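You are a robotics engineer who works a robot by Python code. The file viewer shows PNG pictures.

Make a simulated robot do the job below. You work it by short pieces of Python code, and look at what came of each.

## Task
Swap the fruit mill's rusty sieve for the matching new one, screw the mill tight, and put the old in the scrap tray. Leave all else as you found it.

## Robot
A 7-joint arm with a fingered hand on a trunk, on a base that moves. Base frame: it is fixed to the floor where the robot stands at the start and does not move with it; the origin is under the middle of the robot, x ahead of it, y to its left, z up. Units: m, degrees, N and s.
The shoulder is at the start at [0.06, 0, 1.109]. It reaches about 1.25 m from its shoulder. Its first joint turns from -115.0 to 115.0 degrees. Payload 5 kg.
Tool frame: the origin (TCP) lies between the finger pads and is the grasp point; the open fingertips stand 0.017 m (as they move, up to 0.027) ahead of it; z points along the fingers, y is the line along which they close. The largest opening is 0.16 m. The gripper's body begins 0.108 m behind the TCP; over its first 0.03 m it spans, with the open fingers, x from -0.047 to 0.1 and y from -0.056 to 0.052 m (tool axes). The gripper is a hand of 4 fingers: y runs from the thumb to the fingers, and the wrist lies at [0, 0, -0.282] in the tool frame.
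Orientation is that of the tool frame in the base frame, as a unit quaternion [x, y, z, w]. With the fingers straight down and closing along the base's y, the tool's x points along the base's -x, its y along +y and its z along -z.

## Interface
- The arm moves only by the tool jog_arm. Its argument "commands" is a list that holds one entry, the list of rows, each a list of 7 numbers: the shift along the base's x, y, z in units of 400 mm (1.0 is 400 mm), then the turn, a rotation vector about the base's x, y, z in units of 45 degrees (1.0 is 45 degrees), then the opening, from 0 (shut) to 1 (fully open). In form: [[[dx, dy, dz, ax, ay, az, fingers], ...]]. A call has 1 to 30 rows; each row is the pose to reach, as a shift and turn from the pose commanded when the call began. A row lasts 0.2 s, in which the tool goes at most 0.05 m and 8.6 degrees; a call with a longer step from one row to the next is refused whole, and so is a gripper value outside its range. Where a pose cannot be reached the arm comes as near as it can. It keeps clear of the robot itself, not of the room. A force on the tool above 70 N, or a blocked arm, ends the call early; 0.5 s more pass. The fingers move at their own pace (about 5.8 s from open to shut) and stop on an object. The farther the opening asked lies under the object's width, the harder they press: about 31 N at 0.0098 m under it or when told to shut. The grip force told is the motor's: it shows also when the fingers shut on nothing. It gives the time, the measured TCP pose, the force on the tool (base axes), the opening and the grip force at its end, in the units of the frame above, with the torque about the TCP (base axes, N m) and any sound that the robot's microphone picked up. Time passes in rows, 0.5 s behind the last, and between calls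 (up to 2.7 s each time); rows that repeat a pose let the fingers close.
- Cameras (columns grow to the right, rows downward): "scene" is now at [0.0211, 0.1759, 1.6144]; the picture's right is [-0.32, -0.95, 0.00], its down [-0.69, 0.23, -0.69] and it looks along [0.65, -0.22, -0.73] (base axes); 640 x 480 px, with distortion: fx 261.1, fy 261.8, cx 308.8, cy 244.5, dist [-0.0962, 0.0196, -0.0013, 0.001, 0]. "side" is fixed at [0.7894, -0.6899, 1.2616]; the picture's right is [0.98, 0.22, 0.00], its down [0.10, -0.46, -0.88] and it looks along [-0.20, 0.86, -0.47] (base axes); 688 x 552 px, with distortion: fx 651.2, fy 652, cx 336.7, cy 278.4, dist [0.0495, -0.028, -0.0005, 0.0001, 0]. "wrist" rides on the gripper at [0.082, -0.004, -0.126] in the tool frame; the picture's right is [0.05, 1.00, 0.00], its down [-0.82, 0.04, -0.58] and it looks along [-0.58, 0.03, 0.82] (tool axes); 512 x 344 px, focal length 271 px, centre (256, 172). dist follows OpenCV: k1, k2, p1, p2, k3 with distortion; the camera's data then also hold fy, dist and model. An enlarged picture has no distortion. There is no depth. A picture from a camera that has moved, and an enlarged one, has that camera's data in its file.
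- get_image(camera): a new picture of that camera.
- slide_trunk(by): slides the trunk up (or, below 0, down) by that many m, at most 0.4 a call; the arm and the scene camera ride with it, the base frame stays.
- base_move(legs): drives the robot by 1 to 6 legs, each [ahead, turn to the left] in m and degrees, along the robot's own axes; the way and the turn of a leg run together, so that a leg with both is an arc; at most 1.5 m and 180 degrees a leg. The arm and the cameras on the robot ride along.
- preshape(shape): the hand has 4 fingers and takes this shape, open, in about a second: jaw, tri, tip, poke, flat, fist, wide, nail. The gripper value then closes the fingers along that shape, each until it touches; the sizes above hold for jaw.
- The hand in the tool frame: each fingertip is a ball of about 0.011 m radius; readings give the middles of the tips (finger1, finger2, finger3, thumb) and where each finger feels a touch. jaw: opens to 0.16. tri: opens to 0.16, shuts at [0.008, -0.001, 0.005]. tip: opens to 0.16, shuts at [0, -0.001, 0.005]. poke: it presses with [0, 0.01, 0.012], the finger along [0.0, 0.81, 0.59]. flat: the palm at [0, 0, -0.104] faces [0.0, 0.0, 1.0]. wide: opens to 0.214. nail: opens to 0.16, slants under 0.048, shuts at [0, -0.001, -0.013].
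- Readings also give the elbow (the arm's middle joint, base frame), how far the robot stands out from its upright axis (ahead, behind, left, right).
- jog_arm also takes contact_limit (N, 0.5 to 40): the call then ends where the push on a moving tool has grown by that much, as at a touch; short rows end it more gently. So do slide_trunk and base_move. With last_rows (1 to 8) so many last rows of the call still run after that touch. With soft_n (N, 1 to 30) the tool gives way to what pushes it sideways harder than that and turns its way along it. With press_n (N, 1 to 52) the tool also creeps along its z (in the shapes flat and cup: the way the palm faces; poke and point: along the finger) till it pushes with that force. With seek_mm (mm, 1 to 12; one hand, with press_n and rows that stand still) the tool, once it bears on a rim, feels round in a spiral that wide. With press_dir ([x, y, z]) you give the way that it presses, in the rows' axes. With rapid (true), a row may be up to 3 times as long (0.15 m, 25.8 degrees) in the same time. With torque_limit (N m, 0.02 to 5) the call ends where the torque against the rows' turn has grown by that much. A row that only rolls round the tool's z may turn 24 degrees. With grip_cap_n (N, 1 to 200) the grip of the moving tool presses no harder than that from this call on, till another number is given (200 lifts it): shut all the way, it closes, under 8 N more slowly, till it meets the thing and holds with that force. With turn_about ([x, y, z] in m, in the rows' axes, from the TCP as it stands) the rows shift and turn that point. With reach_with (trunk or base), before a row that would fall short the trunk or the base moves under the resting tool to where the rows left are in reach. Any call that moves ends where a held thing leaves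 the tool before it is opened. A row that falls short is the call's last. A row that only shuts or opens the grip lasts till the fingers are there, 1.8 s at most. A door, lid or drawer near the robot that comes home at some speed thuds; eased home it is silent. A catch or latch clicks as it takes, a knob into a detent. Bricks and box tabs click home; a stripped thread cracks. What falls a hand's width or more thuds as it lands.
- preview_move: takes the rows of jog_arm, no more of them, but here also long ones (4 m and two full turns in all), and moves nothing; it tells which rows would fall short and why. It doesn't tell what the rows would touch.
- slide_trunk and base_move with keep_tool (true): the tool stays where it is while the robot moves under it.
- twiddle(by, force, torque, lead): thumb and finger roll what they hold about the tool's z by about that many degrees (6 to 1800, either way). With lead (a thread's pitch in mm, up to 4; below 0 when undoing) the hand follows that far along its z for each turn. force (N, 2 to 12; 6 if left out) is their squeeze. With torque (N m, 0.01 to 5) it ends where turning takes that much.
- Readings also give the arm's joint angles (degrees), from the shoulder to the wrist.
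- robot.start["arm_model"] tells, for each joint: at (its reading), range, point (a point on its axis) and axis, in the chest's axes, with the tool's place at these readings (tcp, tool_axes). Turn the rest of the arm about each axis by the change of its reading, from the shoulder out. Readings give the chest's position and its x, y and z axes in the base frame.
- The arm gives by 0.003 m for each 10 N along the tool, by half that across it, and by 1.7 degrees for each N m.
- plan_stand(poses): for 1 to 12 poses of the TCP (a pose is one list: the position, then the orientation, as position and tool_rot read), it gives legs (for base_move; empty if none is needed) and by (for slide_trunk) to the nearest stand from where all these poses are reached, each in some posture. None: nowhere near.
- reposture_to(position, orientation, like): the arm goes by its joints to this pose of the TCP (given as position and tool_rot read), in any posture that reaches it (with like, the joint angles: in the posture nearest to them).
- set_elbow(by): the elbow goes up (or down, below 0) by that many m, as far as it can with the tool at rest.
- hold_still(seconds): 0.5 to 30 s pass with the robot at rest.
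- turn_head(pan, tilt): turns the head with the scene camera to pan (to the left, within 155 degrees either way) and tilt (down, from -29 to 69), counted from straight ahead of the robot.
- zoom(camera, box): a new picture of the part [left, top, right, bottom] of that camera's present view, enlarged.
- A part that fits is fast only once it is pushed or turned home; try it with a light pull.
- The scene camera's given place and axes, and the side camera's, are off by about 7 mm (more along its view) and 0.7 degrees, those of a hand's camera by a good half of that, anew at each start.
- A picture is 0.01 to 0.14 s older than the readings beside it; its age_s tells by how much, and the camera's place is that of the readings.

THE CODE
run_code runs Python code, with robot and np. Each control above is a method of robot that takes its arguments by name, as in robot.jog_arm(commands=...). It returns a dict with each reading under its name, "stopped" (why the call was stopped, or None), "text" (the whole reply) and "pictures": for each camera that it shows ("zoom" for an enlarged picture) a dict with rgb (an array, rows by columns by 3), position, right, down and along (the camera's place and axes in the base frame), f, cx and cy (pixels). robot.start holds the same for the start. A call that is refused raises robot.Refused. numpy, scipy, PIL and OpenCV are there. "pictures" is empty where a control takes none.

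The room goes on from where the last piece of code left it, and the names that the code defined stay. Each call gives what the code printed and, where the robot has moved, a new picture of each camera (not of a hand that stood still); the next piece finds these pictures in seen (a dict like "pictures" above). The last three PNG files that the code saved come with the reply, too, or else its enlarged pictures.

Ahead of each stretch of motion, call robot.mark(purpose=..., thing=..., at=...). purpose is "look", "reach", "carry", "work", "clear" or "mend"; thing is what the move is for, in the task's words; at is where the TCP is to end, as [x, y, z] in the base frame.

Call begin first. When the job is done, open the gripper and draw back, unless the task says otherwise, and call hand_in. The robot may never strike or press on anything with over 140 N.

Request:
begin()

```text
The code runs in /workdir/runs/start0.
t: 0.0
position: [0.4824, 0.4189, 1.0495]
tool_rot: [-0.001, 1.0, 0.0, 0.0]
contact_force: [-0.6, -0.1, 0.1]
torque: [-0.01, 0.01, 0.01]
grip_width: 0.1599
grasp_force: 0.0
shape: jaw
fingertips: [[0.0301, 0.0896, 0.0076], [0.0001, 0.0891, 0.007], [-0.0296, 0.0901, 0.0069], [0.0008, -0.0917, 0.0039]]
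joint angles: [-24.4, 19.8, 24.7, 108.0, -10.0, 54.3, -36.3]
elbow: [0.2363, 0.0998, 1.5628]
trunk travel left (down, up): [-0.464, 0.526]
robot x, y, heading: [0.003, -0.0013, -0.3]
stands out: [0.548, 0.31, 0.521, 0.35]
chest position: [-0.0005, 0.0002, 1.1078]
chest axes: [[1.0, 0.0, -0.0001], [0.0, 1.0, -0.0002], [0.0001, 0.0002, 1.0]]
head pan, tilt: [-18.8, 46.6]
at 0 s; pictures: scene, wrist, side
```

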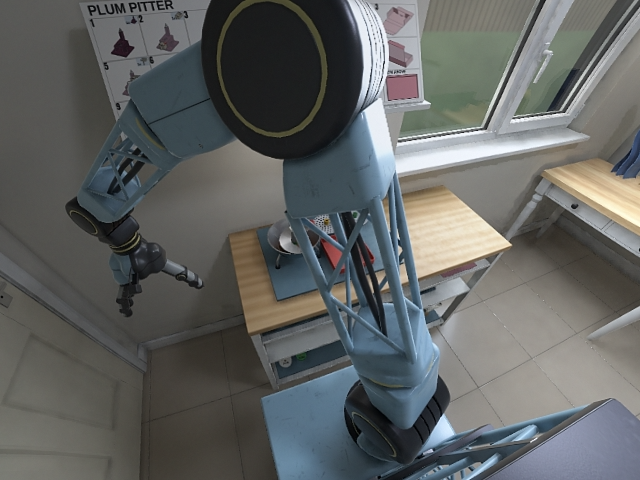

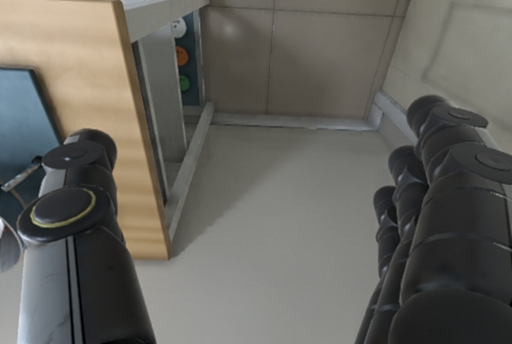

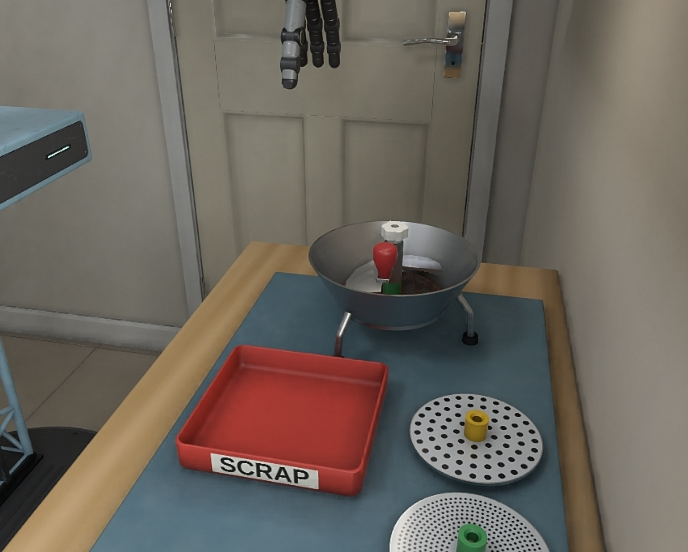

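```python
from PIL import Image
def sv(p,name):
    Image.fromarray(p['rgb']).save(name)
print(robot.start.keys())
print(robot.start['arm_model'])
for k,v in robot.start['pictures'].items():
    print(k,{a:b for a,b in v.items() if a!='rgb'})
r=robot.zoom(camera='side',box=[295,200,495,360]); z1=r['pictures']['zoom']; sv(z1,'z1.png'); print({a:b for a,b in z1.items() if a!='rgb'}, z1['rgb'].shape)
r=robot.zoom(camera='scene',box=[70,0,230,120]); sv(r['pictures']['zoom'],'z2.png')
r=robot.zoom(camera='scene',box=[330,0,490,120]); sv(r['pictures']['zoom'],'z3.png')
```

```text
dict_keys(['stopped', 'text', 't', 'position', 'tool_rot', 'contact_force', 'torque', 'grip_width', 'grasp_force', 'shape', 'fingertips', 'joint angles', 'elbow', 'trunk travel left (down, up)', 'robot x, y, heading', 'stands out', 'chest position', 'chest axes', 'head pan, tilt', 'pictures', 'arm_model'])
{'at': [-24.37, 19.77, 24.74, 108.04, -10.03, 54.3, -36.3], 'range': [[-112.0, 112.0], [-18.0, 155.0], [-147.0, 147.0], [2.0, 147.0], [-164.0, 164.0], [-115.0, 115.0], [-172.0, 172.0]], 'point': [[0.0599, -0.0002, -0.0999], [0.0599, -0.0002, 0.0001], [0.1061, 0.0206, 0.141], [0.2399, 0.1011, 0.4566], [0.3316, 0.2131, 0.4051], [0.4822, 0.4183, 0.2223], [0.4822, 0.4183, 0.1523]], 'axis': [[0.0001, 0.0002, -1.0], [-0.4126, 0.9109, 0.0002], [0.3081, 0.1394, 0.9411], [-0.7335, 0.6648, 0.1417], [0.4807, 0.6547, -0.5834], [-0.806, 0.5919, 0.0002], [0.0, 0.0003, -1.0]], 'slides': [False, False, False, False, False, False, False], 'tcp': [0.4822, 0.4184, -0.0594], 'tool_axes': [[-1.0, 0.0, 0.0], [0.0, 1.0, 0.0003], [0.0, 0.0003, -1.0]]}
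scene {'position': array([0.0211, 0.1759, 1.6144]), 'right': array([-3.225e-01, -9.466e-01,  2.000e-04]), 'down': array([-0.6883,  0.2343, -0.6866]), 'along': array([ 0.6498, -0.2216, -0.7271]), 'f': 261.1, 'cx': 308.8, 'cy': 244.5, 'fy': 261.8, 'dist': array([-0.0962,  0.0196, -0.0013,  0.001 ,  0.    ]), 'model': 'radial', 'age_s': 0.029}
wrist {'position': array([0.4003, 0.4157, 1.1738]), 'right': array([-0.051 ,  0.9987, -0.0013]), 'down': array([0.8158, 0.0424, 0.5768]), 'along': array([ 0.5762,  0.0284, -0.8169]), 'f': 271.3, 'cx': 256.0, 'cy': 172.0, 'age_s': 0.038}
side {'position': array([ 0.7894, -0.6899,  1.2616]), 'right': array([0.9751, 0.2217, 0.    ]), 'down': array([ 0.1041, -0.458 , -0.8828]), 'along': array([-0.1957,  0.8608, -0.4697]), 'f': 651.2, 'cx': 336.7, 'cy': 278.4, 'fy': 652.0, 'dist': array([ 0.0495, -0.028 , -0.0005,  0.0001,  0.    ]), 'model': 'radial', 'age_s': 0.107}
{'position': array([ 0.7894, -0.6899,  1.2616]), 'right': array([0.9751, 0.2217, 0.    ]), 'down': array([ 0.1041, -0.458 , -0.8828]), 'along': array([-0.1957,  0.8608, -0.4697]), 'f': 2234.9, 'cx': 144.6, 'cy': 268.3, 'age_s': 0.107} (548, 688, 3)
at 0 s; pictures: z1.png, z2.png, z3.png
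```

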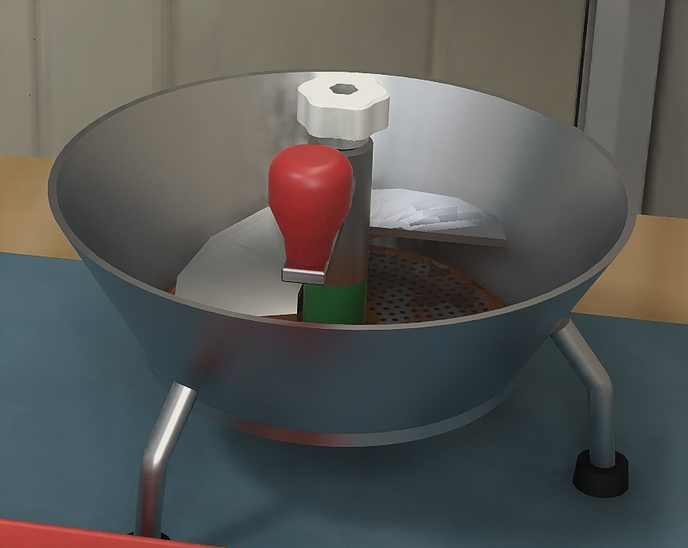

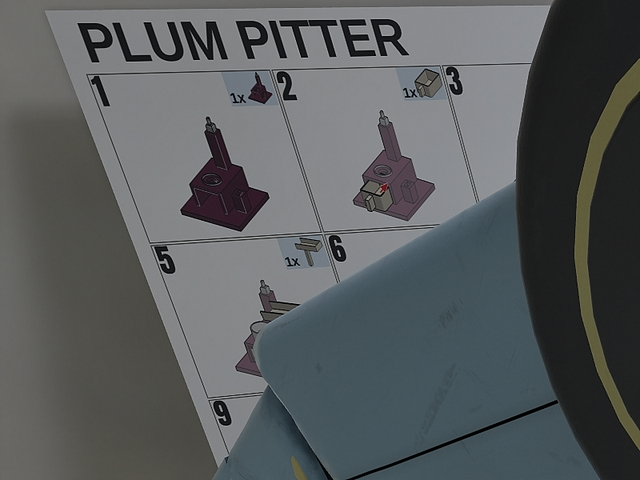

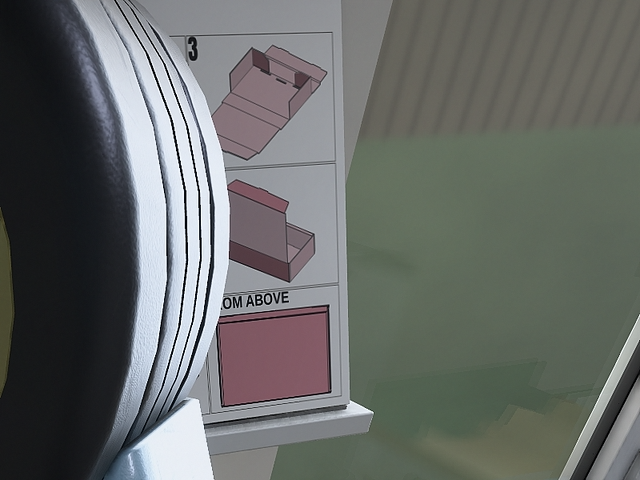

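```python
r=robot.zoom(camera='scene',box=[245,195,385,305]); zs=r['pictures']['zoom']; sv(zs,'z1.png')
r=robot.zoom(camera='side',box=[345,210,455,300]); z2=r['pictures']['zoom']; sv(z2,'z2.png')
r=robot.zoom(camera='side',box=[370,385,578,552]); z3=r['pictures']['zoom']; sv(z3,'z3.png')
for z in (zs,z2,z3): print({a:b for a,b in z.items() if a!='rgb'}, z['rgb'].shape)
```

```text
{'position': array([0.0211, 0.1759, 1.6144]), 'right': array([-3.225e-01, -9.466e-01,  2.000e-04]), 'down': array([-0.6883,  0.2343, -0.6866]), 'along': array([ 0.6498, -0.2216, -0.7271]), 'f': 1128.4, 'cx': 292.7, 'cy': 215.5, 'age_s': 0.029} (480, 640, 3)
{'position': array([ 0.7894, -0.6899,  1.2616]), 'right': array([0.9751, 0.2217, 0.    ]), 'down': array([ 0.1041, -0.458 , -0.8828]), 'along': array([-0.1957,  0.8608, -0.4697]), 'f': 3969.1, 'cx': -41.2, 'cy': 416.2, 'age_s': 0.107} (548, 688, 3)
{'position': array([ 0.7894, -0.6899,  1.2616]), 'right': array([0.9751, 0.2217, 0.    ]), 'down': array([ 0.1041, -0.458 , -0.8828]), 'along': array([-0.1957,  0.8608, -0.4697]), 'f': 2155.5, 'cx': -107.2, 'cy': -350.2, 'age_s': 0.107} (548, 688, 3)
at 0 s; pictures: z1.png, z2.png, z3.png
```

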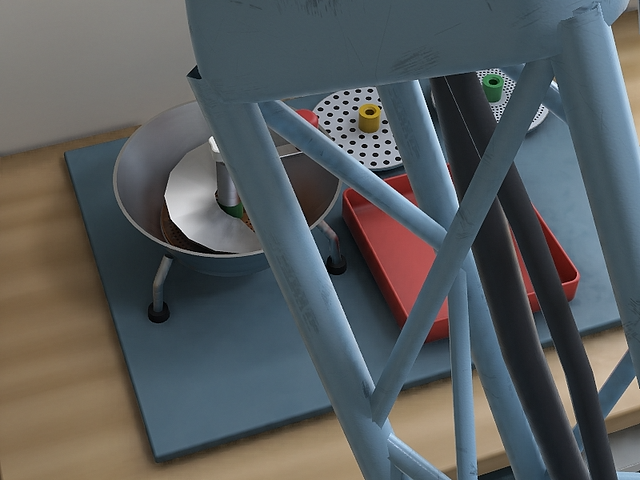

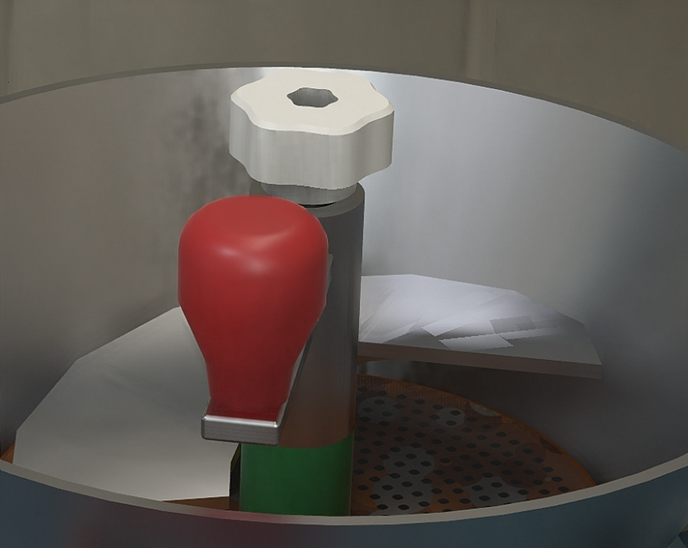

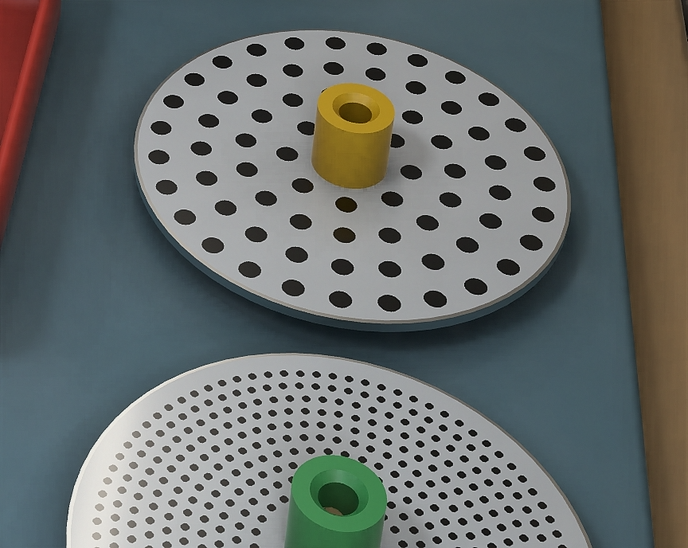

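```python
import cv2
from scipy.spatial.transform import Rotation as Rot
def ray(p,u,v):
    fy=p.get('fy',p['f'])
    if 'dist' in p:
        K=np.array([[p['f'],0,p['cx']],[0,fy,p['cy']],[0,0,1]])
        x,y=cv2.undistortPointsIter(np.array([[[u,v]]],float),K,np.array(p['dist'],float),None,None,(3,100,1e-9))[0,0]
    else:
        x=(u-p['cx'])/p['f']; y=(v-p['cy'])/fy
    d=x*np.array(p['right'])+y*np.array(p['down'])+np.array(p['along'])
    return np.array(p['position'],float),d/np.linalg.norm(d)
def proj(p,X):
    X=np.atleast_2d(np.array(X,float))-np.array(p['position'])
    c=np.stack([X@p['right'],X@p['down'],X@p['along']],1)
    fy=p.get('fy',p['f'])
    K=np.array([[p['f'],0,p['cx']],[0,fy,p['cy']],[0,0,1]])
    uv,_=cv2.projectPoints(c,np.zeros(3),np.zeros(3),K,np.array(p.get('dist',np.zeros(5)),float))
    return uv[:,0,:]
def tri(*rays):
    A=np.zeros((3,3));b=np.zeros(3)
    for o,d in rays:
        M=np.eye(3)-np.outer(d,d);A+=M;b+=M@o
    X=np.linalg.solve(A,b)
    return X.round(4),[round(float(np.linalg.norm(np.cross(X-o,d))),4) for o,d in rays]
def atz(p,u,v,z):
    o,d=ray(p,u,v); return (o+d*(z-o[2])/d[2]).round(4)
S=robot.start['pictures']['side'];C=robot.start['pictures']['scene'];W=robot.start['pictures']['wrist']
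print('yellow top',tri(ray(zs,369.5,111),ray(z3,356,107)))
print('green top',tri(ray(zs,493.5,81),ray(z3,340,492)))
print('mat far-left corner(+y,+x)',tri(ray(zs,65,153),ray(S,543,299)))
print('mat near-left corner(+y,-x)',tri(ray(zs,157,458),ray(S,275,272),ray(W,32,69)))
print('table corner near-left',tri(ray(C,248,333),ray(S,252,241)))
print('table corner far-left',tri(ray(C,229,235),ray(S,558,269),ray(W,169,258)))
print('tray corner',tri(ray(zs,578,275),ray(S,177,441)))
print('knob',tri(ray(zs,307,116),ray(z2,253,213)))
```

```text
yellow top (array([ 0.814 , -0.1789,  0.8503]), [0.0028, 0.0028])
green top (array([ 0.8158, -0.3196,  0.8504]), [0.0032, 0.0032])
mat far-left corner(+y,+x) (array([0.8915, 0.1257, 0.8184]), [0.0004, 0.0004])
mat near-left corner(+y,-x) (array([0.5108, 0.1272, 0.8142]), [0.0056, 0.0016, 0.0054])
table corner near-left (array([0.4318, 0.2459, 0.8049]), [0.0004, 0.0004])
table corner far-left (array([0.9175, 0.2491, 0.7995]), [0.0021, 0.0073, 0.0087])
tray corner (array([ 0.5493, -0.2744,  0.8517]), [0.0039, 0.0039])
knob (array([ 0.7018, -0.0699,  0.9704]), [0.0013, 0.0013])
at 0 s; pictures: none, as the robot has not moved
```

```python
from scipy.optimize import least_squares
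def fitcircle(obs,x0):
    def res(x):
        out=[]
        for p,pts in obs:
            for u,v in pts:
                o,d=ray(p,u,v);X=o+d*(x[2]-o[2])/d[2]
                out.append(np.hypot(X[0]-x[0],X[1]-x[1])-x[3])
        return out
    s=least_squares(res,x0); return s.x.round(4),np.round(s.fun,4)
rimS=[(48,187),(75,131),(140,98),(220,78),(300,70),(420,77),(520,101),(590,135),(635,203),(610,263),(530,306),(430,326),(340,329),(240,318),(150,291),(75,243)]
rimC=[(112,180),(122,145),(150,116),(190,101),(122,212),(150,238),(195,254),(240,257),(341,185),(330,215)]
print(fitcircle([(z1,rimS),(zs,rimC)],[.7,0,.94,.11]))
r=robot.zoom(camera='scene',box=[255,205,335,275]); zs2=r['pictures']['zoom']; sv(zs2,'z1.png')
r=robot.zoom(camera='scene',box=[330,180,450,280]); sv(r['pictures']['zoom'],'z2.png')
r=robot.zoom(camera='scene',box=[240,290,400,400]); sv(r['pictures']['zoom'],'z3.png')
```

```text
(array([7.033e-01, 8.000e-04, 9.261e-01, 1.010e-01]), array([ 0.0013,  0.0029,  0.0009, -0.0004, -0.0007, -0.0013, -0.0014,
       -0.0014, -0.0032, -0.0017, -0.0006,  0.0001,  0.0008,  0.0016,
        0.0015,  0.0011,  0.0013,  0.0025,  0.0044,  0.0013,  0.0005,
       -0.0008, -0.0024, -0.0017, -0.0036, -0.0009]))
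at 0 s; pictures: z1.png, z2.png, z3.png
```

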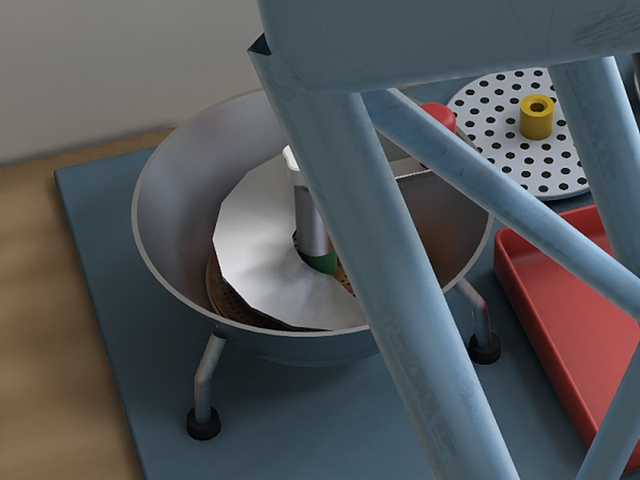

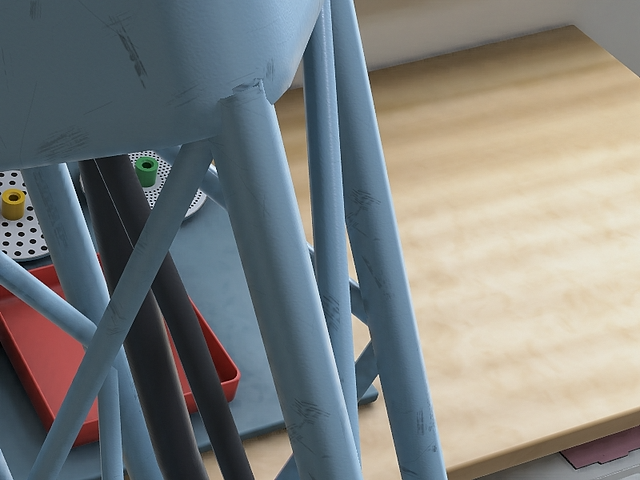

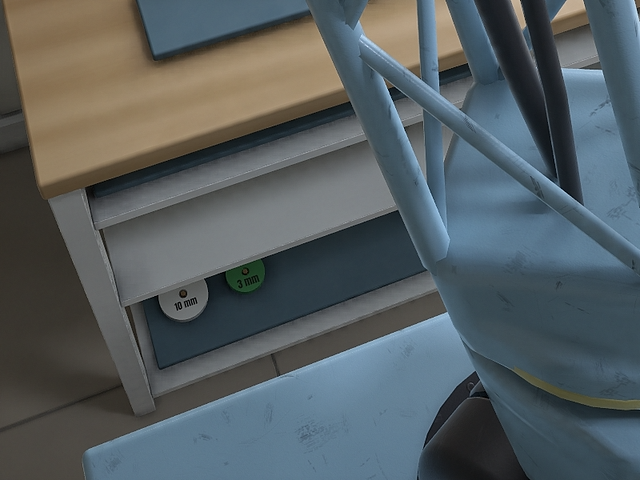

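```python
def aty(p,u,v,y):
    o,d=ray(p,u,v); return (o+d*(y-o[1])/d[1]).round(4)
y0=0.0
for n,(u,v) in dict(nuttop=(313,97),nutL=(230,100),nutR=(394,110),sleeveL=(250,190),sleeveR=(365,195),hubL=(241,432),hubR=(354,435)).items():
    print(n,aty(z2,u,v,y0))
print('nut front bottom',aty(z2,313,189,y0-0.015))
print('nut front top',aty(z2,330,135,y0-0.015))
print('sleeve front top',aty(z2,325,217,y0-0.011))
print('hub front top',aty(z2,298,449,y0-0.011))
for n,(u,v) in dict(knobtop=(253,213),knobL=(179,260),knobR=(328,260)).items(): print(n,aty(z2,u,v,-0.075))
print('crank end',aty(z2,240,422,-0.085),aty(z2,240,440,-0.085))
print('yellow')
for n,(u,v) in dict(top=(356,107),L=(317,107),R=(395,110)).items(): print(n,atz(z3,u,v,0.850))
yy=atz(z3,356,107,0.850)[1]
print('bottom front',aty(z3,349,188,yy-0.011))
for z in (0.826,):
    pts=np.array([atz(z3,u,v,z) for u,v in [(135,150),(315,30),(571,200),(400,323),(200,255),(500,85)]]);print(pts)
print('tray')
for u,v in [(177,441),(237,345),(388,364),(360,473)]: print(atz(S,u,v,0.848))
print('feet',tri(ray(zs2,483,347),ray(z1,150,548)), atz(zs2,203,424,0.822),atz(z1,600,475,0.822))
```

```text
nuttop [0.7014 0.     0.9618]
nutL [0.6855 0.     0.9596]
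nutR [0.7168 0.     0.9606]
sleeveL [0.69   0.     0.9412]
sleeveR [0.7122 0.     0.9425]
hubL [0.6901 0.     0.8884]
hubR [0.7125 0.     0.8904]
nut front bottom [ 0.7041 -0.015   0.9496]
nut front top [ 0.7068 -0.015   0.9609]
sleeve front top [ 0.7061 -0.011   0.9422]
hub front top [ 0.703  -0.011   0.8919]
knobtop [ 0.7015 -0.075   0.9718]
knobL [ 0.6889 -0.075   0.9615]
knobR [ 0.7148 -0.075   0.9642]
crank end [ 0.7021 -0.085   0.9363] [ 0.7022 -0.085   0.9328]
yellow
top [ 0.8119 -0.1816  0.85  ]
L [ 0.8009 -0.1841  0.85  ]
R [ 0.823  -0.1804  0.85  ]
bottom front [ 0.8124 -0.1926  0.829 ]
[[ 0.7494 -0.1866  0.826 ]
 [ 0.7989 -0.1164  0.826 ]
 [ 0.8757 -0.18    0.826 ]
 [ 0.8281 -0.24    0.826 ]
 [ 0.7727 -0.2262  0.826 ]
 [ 0.8566 -0.1314  0.826 ]]
tray
[ 0.5445 -0.2737  0.848 ]
[ 0.5425 -0.1134  0.848 ]
[ 0.715  -0.1119  0.848 ]
[ 0.716  -0.2761  0.848 ]
feet (array([ 0.6544, -0.083 ,  0.8247]), [0.0013, 0.0013]) [0.6551 0.0864 0.822 ] [ 0.7995 -0.0013  0.822 ]
at 0 s; pictures: none, as the robot has not moved
```

```python
R0=Rot.from_quat([0,1,0,0])
def yawR(a): return Rot.from_euler('z',a,degrees=True)*R0
cmd={'p':np.array(robot.start['position'],float),'R':Rot.from_quat(robot.start['tool_rot']),'g':1.0}
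last={}
def show(r):
    global last
    last=r
    print({k:r.get(k) for k in ('t','stopped','position','tool_rot','contact_force','torque','grip_width','grasp_force')})
    for k in r:
        if k not in ('t','stopped','position','tool_rot','contact_force','torque','grip_width','grasp_force','text','pictures','chest axes','stands out','head pan, tilt','robot x, y, heading','trunk travel left (down, up)','chest position','shape'):
            print('  ',k,r[k])
def sync(r):
    cmd['p']=np.array(r['position'],float); cmd['R']=Rot.from_quat(r['tool_rot'])
def plan(way,R=None,w=None,step=0.035,n=None,blend=0.03,rspan=(0,1),gspan=(0,1)):
    P=[cmd['p'].copy()]+[np.array(x,float) for x in way]
    pts=[P[0]]
    for i in range(1,len(P)-1):
        a,b,c=P[i-1],P[i],P[i+1]
        la,lc=np.linalg.norm(a-b),np.linalg.norm(c-b)
        k=min(blend,la/2,lc/2)
        s,e=b+(a-b)/la*k,b+(c-b)/lc*k
        for t in np.linspace(0,1,9): pts.append((1-t)**2*s+2*t*(1-t)*b+t*t*e)
    pts.append(P[-1]); pts=np.array(pts)
    L=np.r_[0,np.cumsum(np.linalg.norm(np.diff(pts,axis=0),axis=1))]
    R=cmd['R'] if R is None else R
    rv=np.degrees((R*cmd['R'].inv()).as_rotvec())
    g=cmd['g'] if w is None else w/0.16
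    if n is None:
        n=int(max(2,np.ceil(1.3*L[-1]/step),np.ceil(1.3*np.linalg.norm(rv)/8.0/(rspan[1]-rspan[0]))))
    n=min(n,30)
    t=np.linspace(0,1,201); v=np.minimum(1,np.minimum(t,1-t)/0.2+0.05); s=np.r_[0,np.cumsum((v[1:]+v[:-1])/2)]; s/=s[-1]
    rows=[]
    for i in range(1,n+1):
        f=np.interp(i/n,t,s)
        p=np.array([np.interp(f*L[-1],L,pts[:,k]) for k in range(3)]) if L[-1]>1e-9 else P[-1]
        fr=np.clip((f-rspan[0])/(rspan[1]-rspan[0]),0,1)
        gi=g if f>=gspan[0] else cmd['g']
        rows.append([*((p-cmd['p'])/0.4),*(rv*fr/45),float(gi)])
    return [[float(x) for x in r] for r in rows],P[-1],R,g
def move(way,R=None,w=None,step=0.035,n=None,blend=0.03,rspan=(0,1),gspan=(0,1),hold=0,**kw):
    rows,p,R,g=plan(way,R,w,step,n,blend,rspan,gspan)
    rows=(rows+[rows[-1]]*hold)[:30]
    r=robot.jog_arm(commands=[rows],**kw)
    cmd['g']=g
    if r['stopped'] or 'press_n' in kw or 'soft_n' in kw: sync(r)
    else: cmd['p']=p; cmd['R']=R
    show(r); return r
def grip(w,n=1,**kw):
    g=w/0.16
    r=robot.jog_arm(commands=[[[0,0,0,0,0,0,g]]*n],**kw); cmd['g']=g; show(r); return r
def zoom(cam,box,name=None):
    p=robot.zoom(camera=cam,box=[int(round(b)) for b in box])['pictures']['zoom']
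    if name: sv(p,name)
    return p
def zoomat(cam,X,half,name=None):
    p=robot.get_image(camera=cam)['pictures'][cam]
    u,v=proj(p,X)[0]; H,Wd=p['rgb'].shape[:2]; hv=half*H/Wd
    u=np.clip(u,half,Wd-half); v=np.clip(v,hv,H-hv)
    return zoom(cam,[u-half,v-hv,u+half,v+hv],name)
def atx(p,u,v,x):
    o,d=ray(p,u,v); return (o+d*(x-o[0])/d[0]).round(4)
print('ledge',atx(C,428,104,0.90),atx(C,423,100,0.93))
RB=yawR(-90)
rows,_,_,_=plan([[0.702,0.0,1.02]],RB,0.055)
print(len(rows)); print(robot.preview_move(commands=[rows])['text'])
```

```text
ledge [ 0.9    -0.6258  1.2735] [ 0.93   -0.6217  1.2797]
18
every row is in reach
fingertips at the last pose, as now bent (base frame): [[0.792, 0.03, 1.013], [0.792, 0.0, 1.013], [0.792, -0.03, 1.013], [0.61, 0.0, 1.016]]
at 0 s; pictures: scene, wrist, side
```

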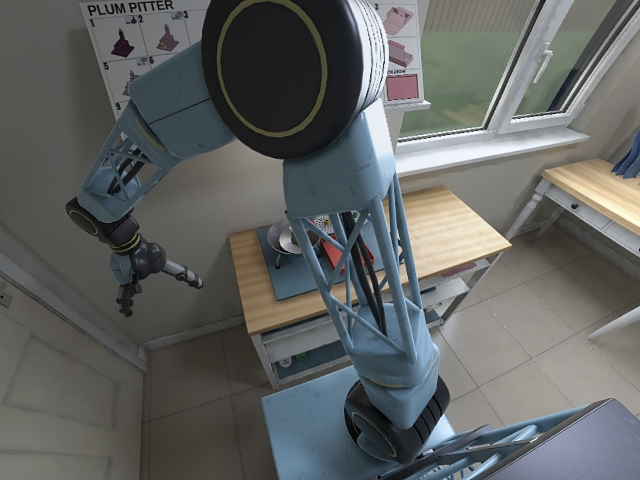

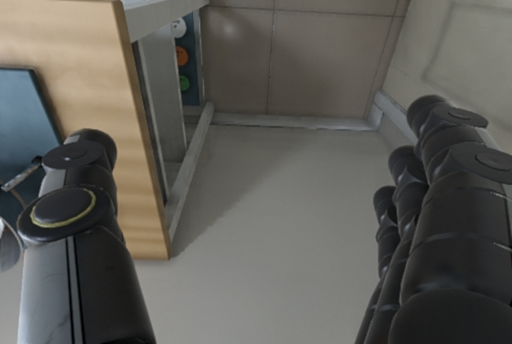

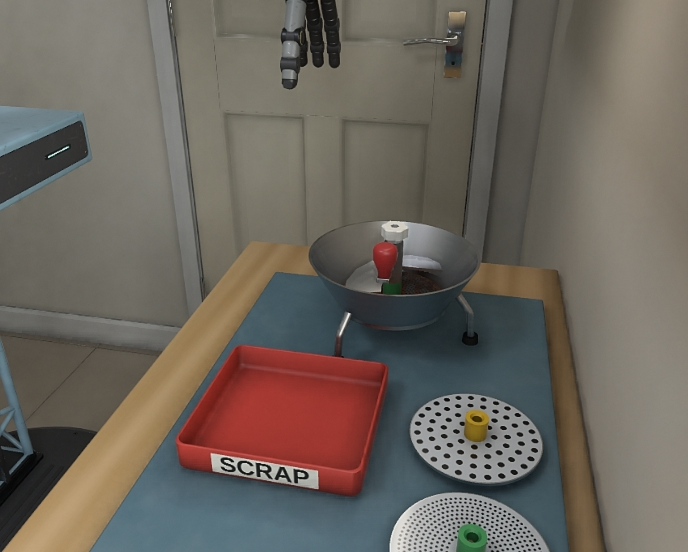

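```python
robot.mark(purpose='reach',thing="the mill's nut",at=[0.702,0.0,0.961])
r=robot.preshape(shape='tip'); show(r)
r=move([[0.702,0.0,1.01]],RB,0.055)
print(r['text'])
```

```text
{'t': 0.9, 'stopped': None, 'position': [0.4824, 0.4189, 1.0495], 'tool_rot': [-0.001, 1.0, 0.0, 0.0], 'contact_force': [0.7, 0.1, 0.0], 'torque': [0.01, 0.02, 0.0], 'grip_width': 0.1599, 'grasp_force': 0.0}
   fingertips [[0.0301, 0.1191, -0.0093], [0.0001, 0.0891, 0.007], [-0.0296, 0.1182, -0.0083], [-0.0001, -0.0933, 0.0033]]
   joint angles [-24.4, 19.8, 24.7, 108.0, -10.0, 54.3, -36.3]
   elbow [0.2363, 0.0998, 1.5628]
{'t': 4.6, 'stopped': 'stopped in row 16: the arm was blocked; the commanded pose is now the measured one', 'position': [0.6739, 0.0543, 1.0144], 'tool_rot': [0.634, 0.773, 0.001, -0.002], 'contact_force': [-0.6, 0.2, -0.6], 'torque': [0.0, 0.02, -0.01], 'grip_width': 0.0543, 'grasp_force': 0.1}
   fingertips [[0.0299, 0.1236, -0.0152], [0.0008, 0.0372, 0.0054], [-0.0304, 0.1239, -0.0164], [-0.0007, -0.0397, 0.0041]]
   joint angles [-4.0, 22.7, 1.2, 106.4, -0.4, 51.1, -5.9]
   elbow [0.2939, 0.0188, 1.5522]
   joints allow a turn about the tool's z of [230.0, -220.0]
   the wrist leant on something, up to 23 N 
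   stops so far 1
   stopped in row 16 the arm was blocked; the commanded pose is now the measured one
t: 4.6
position: [0.6739, 0.0543, 1.0144]
tool_rot: [0.634, 0.773, 0.001, -0.002]
contact_force: [-0.6, 0.2, -0.6]
torque: [0.0, 0.02, -0.01]
grip_width: 0.0543
grasp_force: 0.1
shape: tip
fingertips: [[0.0299, 0.1236, -0.0152], [0.0008, 0.0372, 0.0054], [-0.0304, 0.1239, -0.0164], [-0.0007, -0.0397, 0.0041]]
joint angles: [-4.0, 22.7, 1.2, 106.4, -0.4, 51.1, -5.9]
elbow: [0.2939, 0.0188, 1.5522]
joints allow a turn about the tool's z of: [230.0, -220.0]
the wrist leant on something, up to 23 N
trunk travel left (down, up): [-0.464, 0.526]
robot x, y, heading: [0.0029, -0.0013, -0.3]
stands out: [0.818, 0.31, 0.35, 0.35]
chest position: [-0.0005, -0.0004, 1.1085]
chest axes: [[1.0, 0.0001, 0.0005], [-0.0001, 1.0, -0.0003], [-0.0005, 0.0003, 1.0]]
head pan, tilt: [-18.8, 46.6]
stops so far: 1
stopped in row 16: the arm was blocked; the commanded pose is now the measured one
at 5 s; pictures: scene, wrist, side
```

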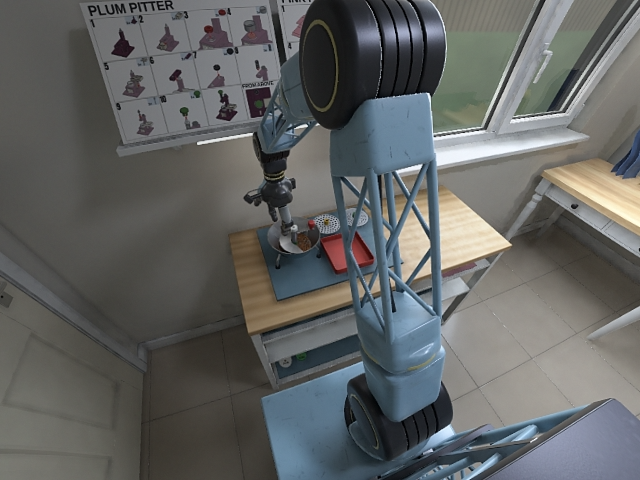

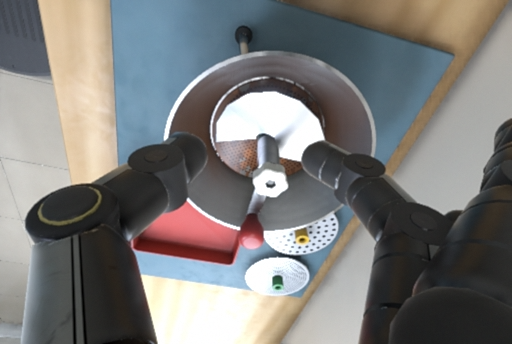

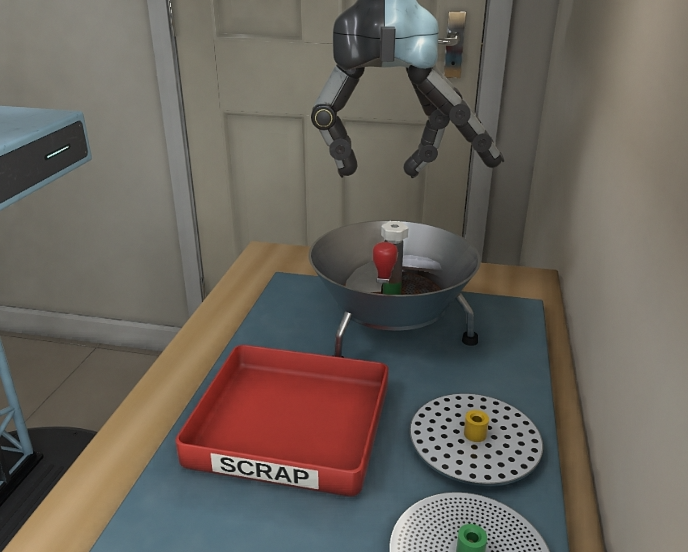

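```python
r1=r
print(proj(C,[0.674,0.054,1.296]),proj(C,[0.674,0.054,1.0144]))
a=zoom('scene',[180,60,380,210],'z1.png')
b=zoom('scene',[230,110,330,185],'z2.png')
c=zoom('scene',[90,100,250,220],'z3.png')
```

```text
[[272.95326473 146.44830295]] [[280.81779308 225.06026173]]
at 5 s; pictures: z1.png, z2.png, z3.png
```

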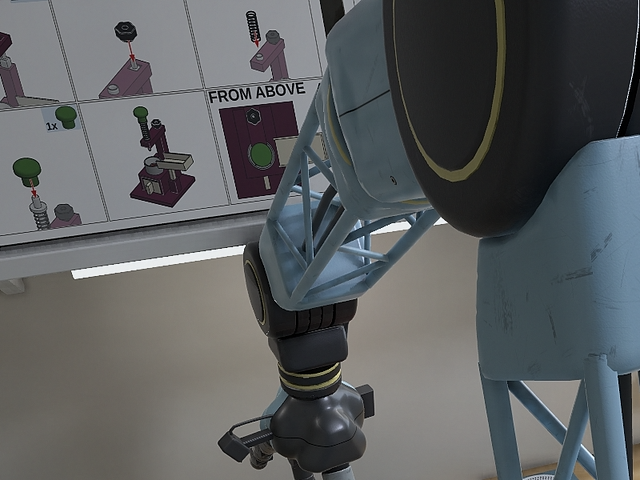

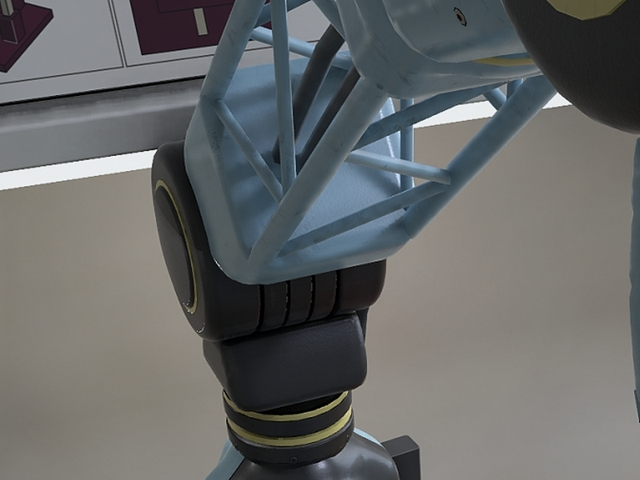

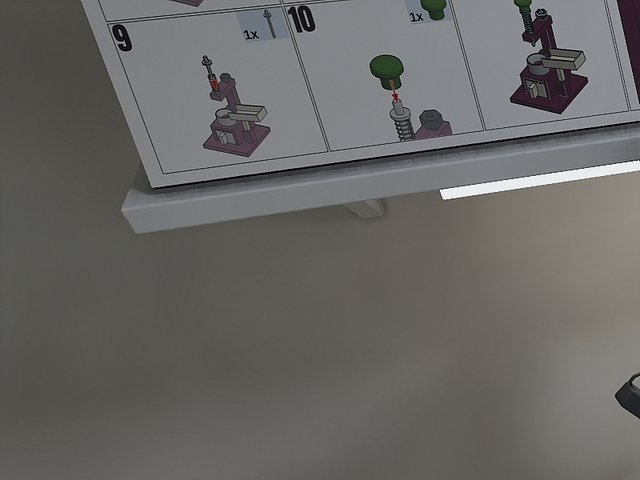

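```python
for x in (0.70,0.72,0.74):
    print('x',x,'lower front',atx(c,137,233,x),atx(c,440,190,x),atx(b,0,172,x),'top front',atx(c,122,208,x),'lamp low',atx(c,443,199,x),atx(b,0,190,x))
for x in (0.76,0.8,0.85): print('lamp',x,atx(c,443,199,x),atx(c,440,190,x))
print('bracket at wall',atx(c,383,213,0.93),atx(c,363,218,0.93))
print('wrist cap',aty(b,160,145,0.105),aty(b,205,340,0.105),aty(b,177,245,0.105),aty(b,177,245,0.115), b['f'])
print(proj(b,[[0.674,y,1.296] for y in (0.0,0.054,0.10,0.11,0.12)]))
W1=seen['wrist']; C1=seen['scene']; S1=seen['side']
w1=zoom('wrist',[140,60,400,260],'z1.png')
c1=zoom('scene',[250,205,340,275],'z2.png')
s1=zoom('side',[300,90,520,270],'z3.png')
```

```text
x 0.7 lower front [0.7    0.4288 1.3279] [0.7    0.2419 1.3285] [0.7    0.1624 1.3297] top front [0.7    0.4289 1.3446] lamp low [0.7    0.2418 1.3221] [0.7    0.164  1.3225]
x 0.72 lower front [0.72   0.4362 1.3195] [0.72   0.2438 1.3201] [0.72   0.162  1.3214] top front [0.72   0.4363 1.3366] lamp low [0.72   0.2438 1.3135] [0.72   0.1637 1.3139]
x 0.74 lower front [0.74   0.4437 1.311 ] [0.74   0.2457 1.3117] [0.74   0.1616 1.313 ] top front [0.74   0.4438 1.3287] lamp low [0.74   0.2457 1.3049] [0.74   0.1633 1.3053]
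lamp 0.76 [0.76   0.2476 1.2963] [0.76   0.2477 1.3033]
lamp 0.8 [0.8    0.2515 1.2791] [0.8    0.2516 1.2864]
lamp 0.85 [0.85   0.2564 1.2576] [0.85   0.2564 1.2654]
bracket at wall [0.93   0.3184 1.2182] [0.93   0.3364 1.2163]
wrist cap [0.623  0.105  1.3637] [0.5767 0.105  1.309 ] [0.6184 0.105  1.3271] [0.5341 0.115  1.3676] 1585.9
[[401.1218351  220.90379923]
 [280.77819429 239.37510454]
 [174.88998731 255.62767415]
 [151.44524191 259.22616134]
 [127.84518456 262.84848705]]
at 5 s; pictures: z1.png, z2.png, z3.png
```

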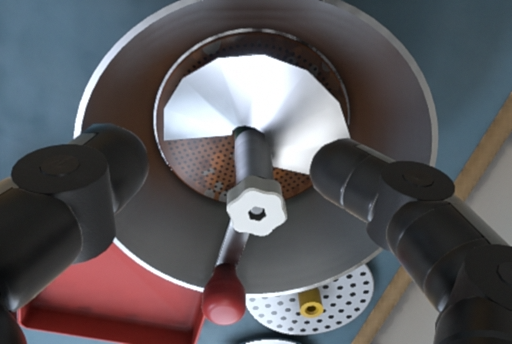

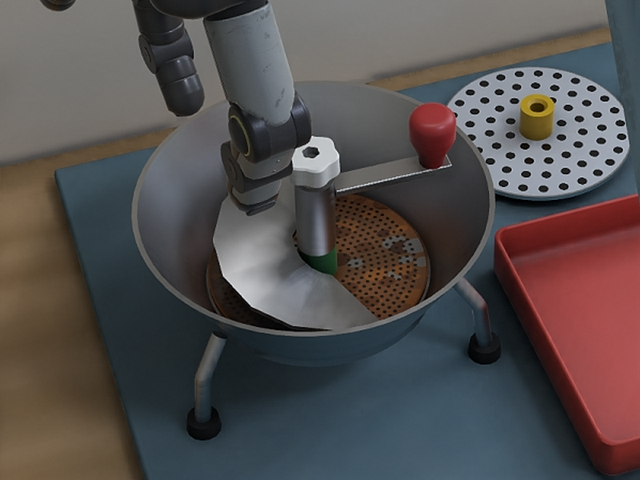

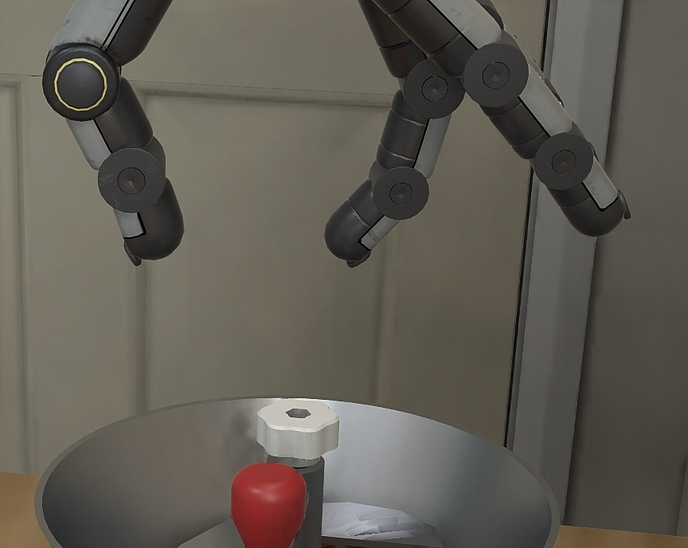

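```python
from PIL import ImageDraw
def tips(r):
    return np.array(r['position'])+Rot.from_quat(r['tool_rot']).apply(np.array(r['fingertips']))
def overlay(p,name,balls=(),circles=(),pts=(),scale=2):
    im=Image.fromarray(p['rgb']); im=im.resize((im.width*scale,im.height*scale),Image.BICUBIC); d=ImageDraw.Draw(im)
    for X,rad in balls:
        X=np.array(X); n=X-p['position']; n/=np.linalg.norm(n); e1=np.cross(n,[0.1,0.2,1]); e1/=np.linalg.norm(e1); e2=np.cross(n,e1)
        for u,v in proj(p,[X+rad*(np.cos(t)*e1+np.sin(t)*e2) for t in np.linspace(0,6.283,50)]):
            u=(u+.5)*scale;v=(v+.5)*scale; d.ellipse([u-1,v-1,u+1,v+1],fill=(0,255,255))
    for X,rad in circles:
        for u,v in proj(p,[np.array(X)+rad*np.array([np.cos(t),np.sin(t),0]) for t in np.linspace(0,6.283,60)]):
            u=(u+.5)*scale;v=(v+.5)*scale; d.ellipse([u-1,v-1,u+1,v+1],fill=(255,0,255))
    for X in pts:
        u,v=proj(p,X)[0]; u=(u+.5)*scale;v=(v+.5)*scale; d.ellipse([u-2,v-2,u+2,v+2],fill=(255,255,0))
    im.save(name)
T=tips(r1); print(T)
print(proj(s1,T)); print(proj(c1,T)); print(proj(w1,T))
print('nut',tri(ray(s1,298.5,412.5),ray(c1,311.5,152.5),ray(w1,256.5,213.5)))
print('nut s+w',tri(ray(s1,298.5,412.5),ray(w1,256.5,213.5)),'s+c',tri(ray(s1,298.5,412.5),ray(c1,311.5,152.5)))
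for p,n in ((s1,'z1.png'),(c1,'z2.png'),(w1,'z3.png')):
    overlay(p,n,balls=[(t,0.011) for t in T])
```

```text
[[0.78928779 0.10774519 1.02960785]
 [0.71021446 0.06238572 1.0089667 ]
 [0.80138307 0.04866518 1.0305445 ]
 [0.63509696 0.04586195 1.01033631]]
[[563.42007574 171.14817929]
 [349.10640144 242.43126646]
 [591.93205069 215.89987697]
 [153.07060399 238.63611765]]
[[ 67.64987531  -1.15094065]
 [191.11932059 104.07111776]
 [171.56737745 -37.73636106]
 [261.08332538 191.49924278]]
[[702.57869438 137.72249949]
 [342.5734604  173.0497236 ]
 [592.83980157 297.45941726]
 [108.64699534 168.54975945]]
nut (array([0.701 , 0.0028, 0.9618]), [0.001, 0.0027, 0.0022])
nut s+w (array([0.7002, 0.0035, 0.9603]), [0.0007, 0.0007]) s+c (array([0.7022, 0.0016, 0.9624]), [0.0015, 0.0015])
at 5 s; pictures: z1.png, z2.png, z3.png
```

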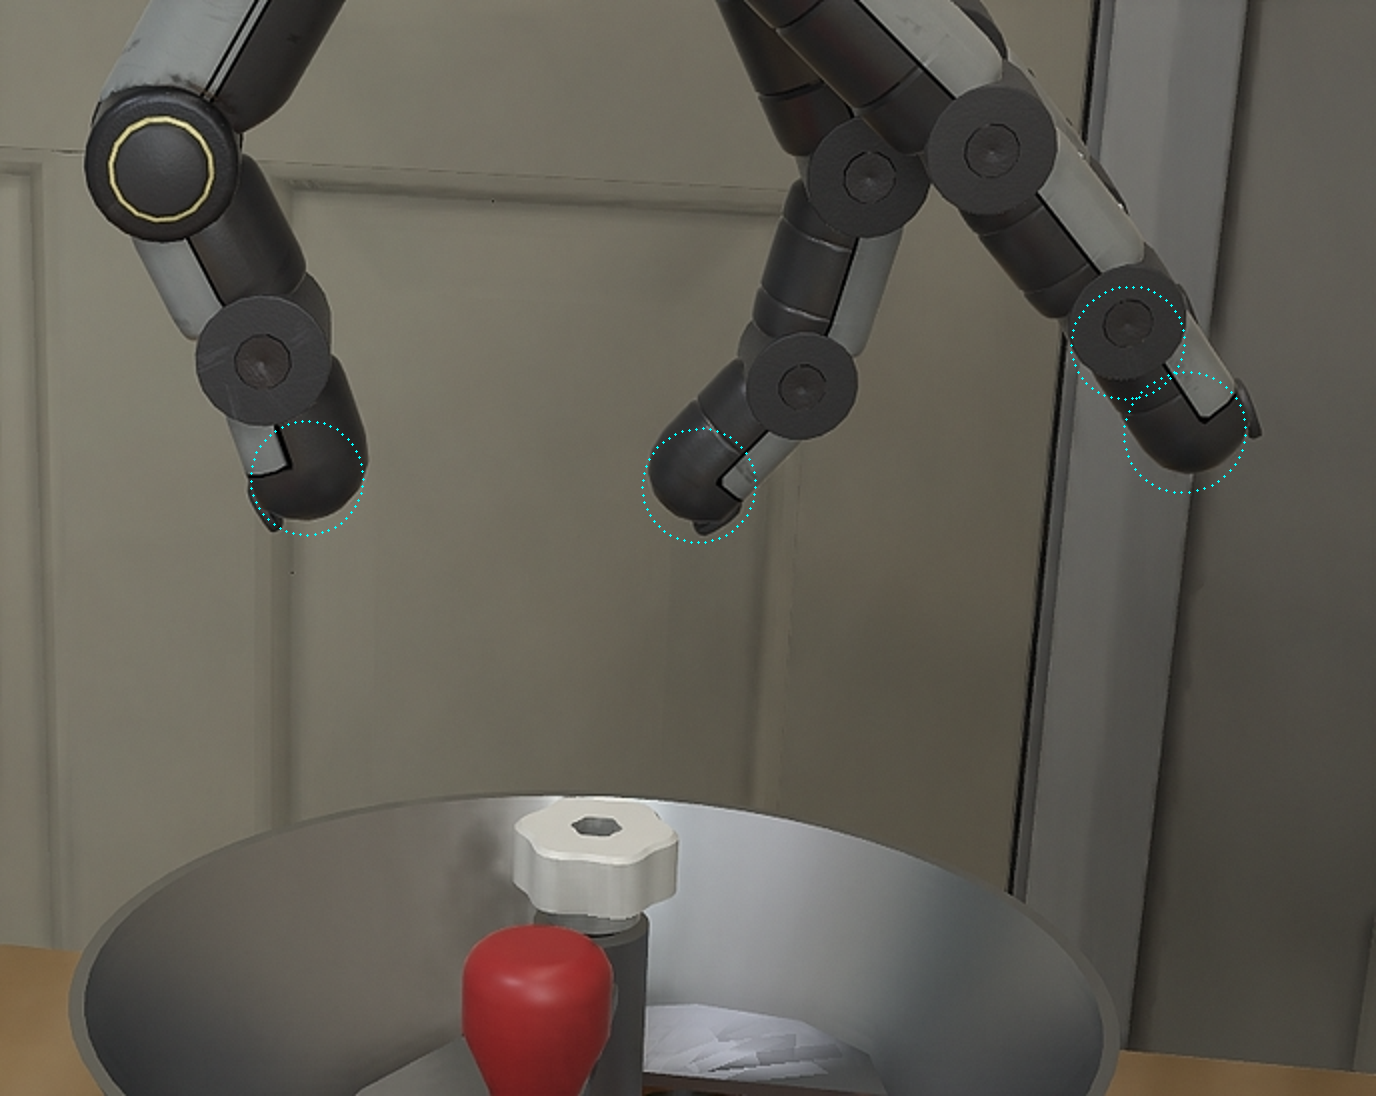

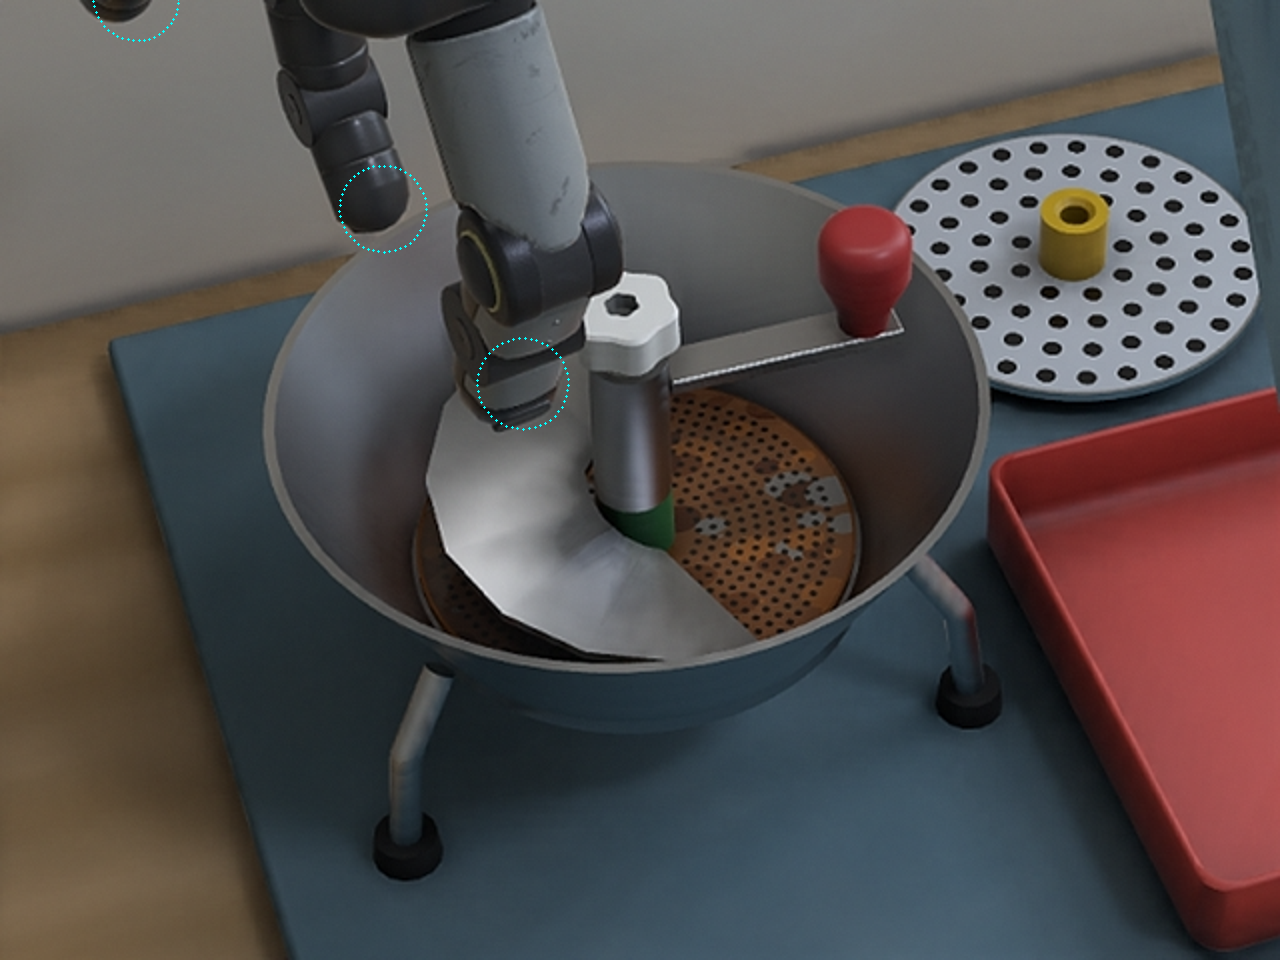

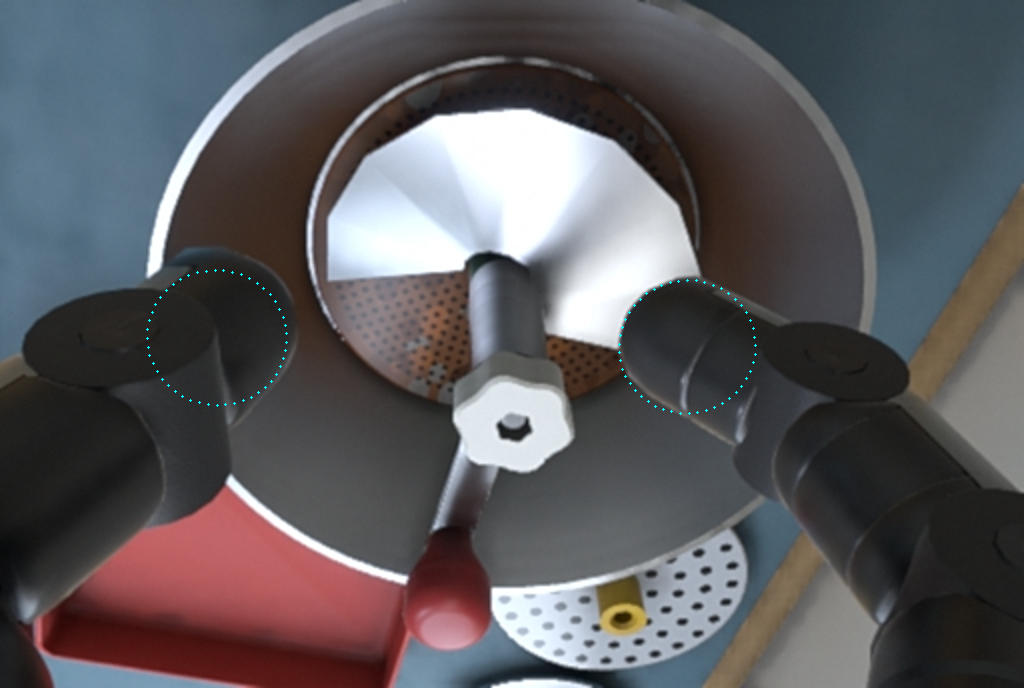

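```python
OFF={'side':np.array([1.0,-9.5])/s1['f'],'scene':np.array([-6.5,-7.5])/c1['f'],'wrist':np.zeros(2)}
def cal(p,cam):
    q=dict(p); q['cx']=p['cx']+OFF[cam][0]*p['f']; q['cy']=p['cy']+OFF[cam][1]*p['f']; return q
s1c,c1c,w1c=cal(s1,'side'),cal(c1,'scene'),w1
z2c=cal(z2,'side'); z1c=cal(z1,'side'); z3c=cal(z3,'side'); zsc=cal(zs,'scene')
print('nut',tri(ray(s1c,298.5,412.5),ray(c1c,311.5,152.5),ray(w1,256.5,213.5)))
print('nut s+w',tri(ray(s1c,298.5,412.5),ray(w1,256.5,213.5)),'s+c',tri(ray(s1c,298.5,412.5),ray(c1c,311.5,152.5)))
print('blade high outer',tri(ray(z2c,601,363),ray(w1,325,176)))
print('blade low outer',atz(w1,164,139,0.872),atz(w1,164,139,0.868),'inner',atz(w1,234,135,0.872),atz(c1c,333,275,0.872),atz(c1c,376,318,0.872))
print('yellow',tri(ray(c1c,537.5,105),ray(z3c,356,107),ray(w1,311.5,308.5)))
print('green',tri(ray(zsc,493.5,81),ray(z3c,340,492),ray(W1,278,285.5)))
print('foot',tri(ray(c1c,203,419),ray(W1,243,35)))
print('mat corner',tri(ray(c1c,55,171),ray(W1,455,55),ray(cal(S,'side'),543,299)))
print('post tip seen in nut', aty(w1,257,209.5,0.001))
```

```text
nut (array([7.009e-01, 2.000e-04, 9.579e-01]), [0.0002, 0.0013, 0.0013])
nut s+w (array([0.7006, 0.0013, 0.9574]), [0.0004, 0.0004]) s+c (array([ 7.013e-01, -8.000e-04,  9.585e-01]), [0.0001, 0.0001])
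blade high outer (array([7.526e-01, 4.000e-04, 9.049e-01]), [0.007, 0.007])
blade low outer [ 0.6468 -0.0176  0.872 ] [ 0.6466 -0.0199  0.868 ] inner [ 0.69   -0.0035  0.872 ] [ 0.6896 -0.0064  0.872 ] [ 0.6506 -0.0195  0.872 ]
yellow (array([ 0.8118, -0.1803,  0.8448]), [0.0032, 0.0004, 0.0033])
green (array([ 0.8135, -0.3198,  0.8428]), [0.0048, 0.0007, 0.0049])
foot (array([0.6516, 0.0848, 0.8223]), [0.0012, 0.0012])
mat corner (array([0.8898, 0.1235, 0.8133]), [0.0007, 0.0023, 0.0027])
post tip seen in nut [0.7007 0.001  0.9537]
at 5 s; pictures: none, as the robot has not moved
```

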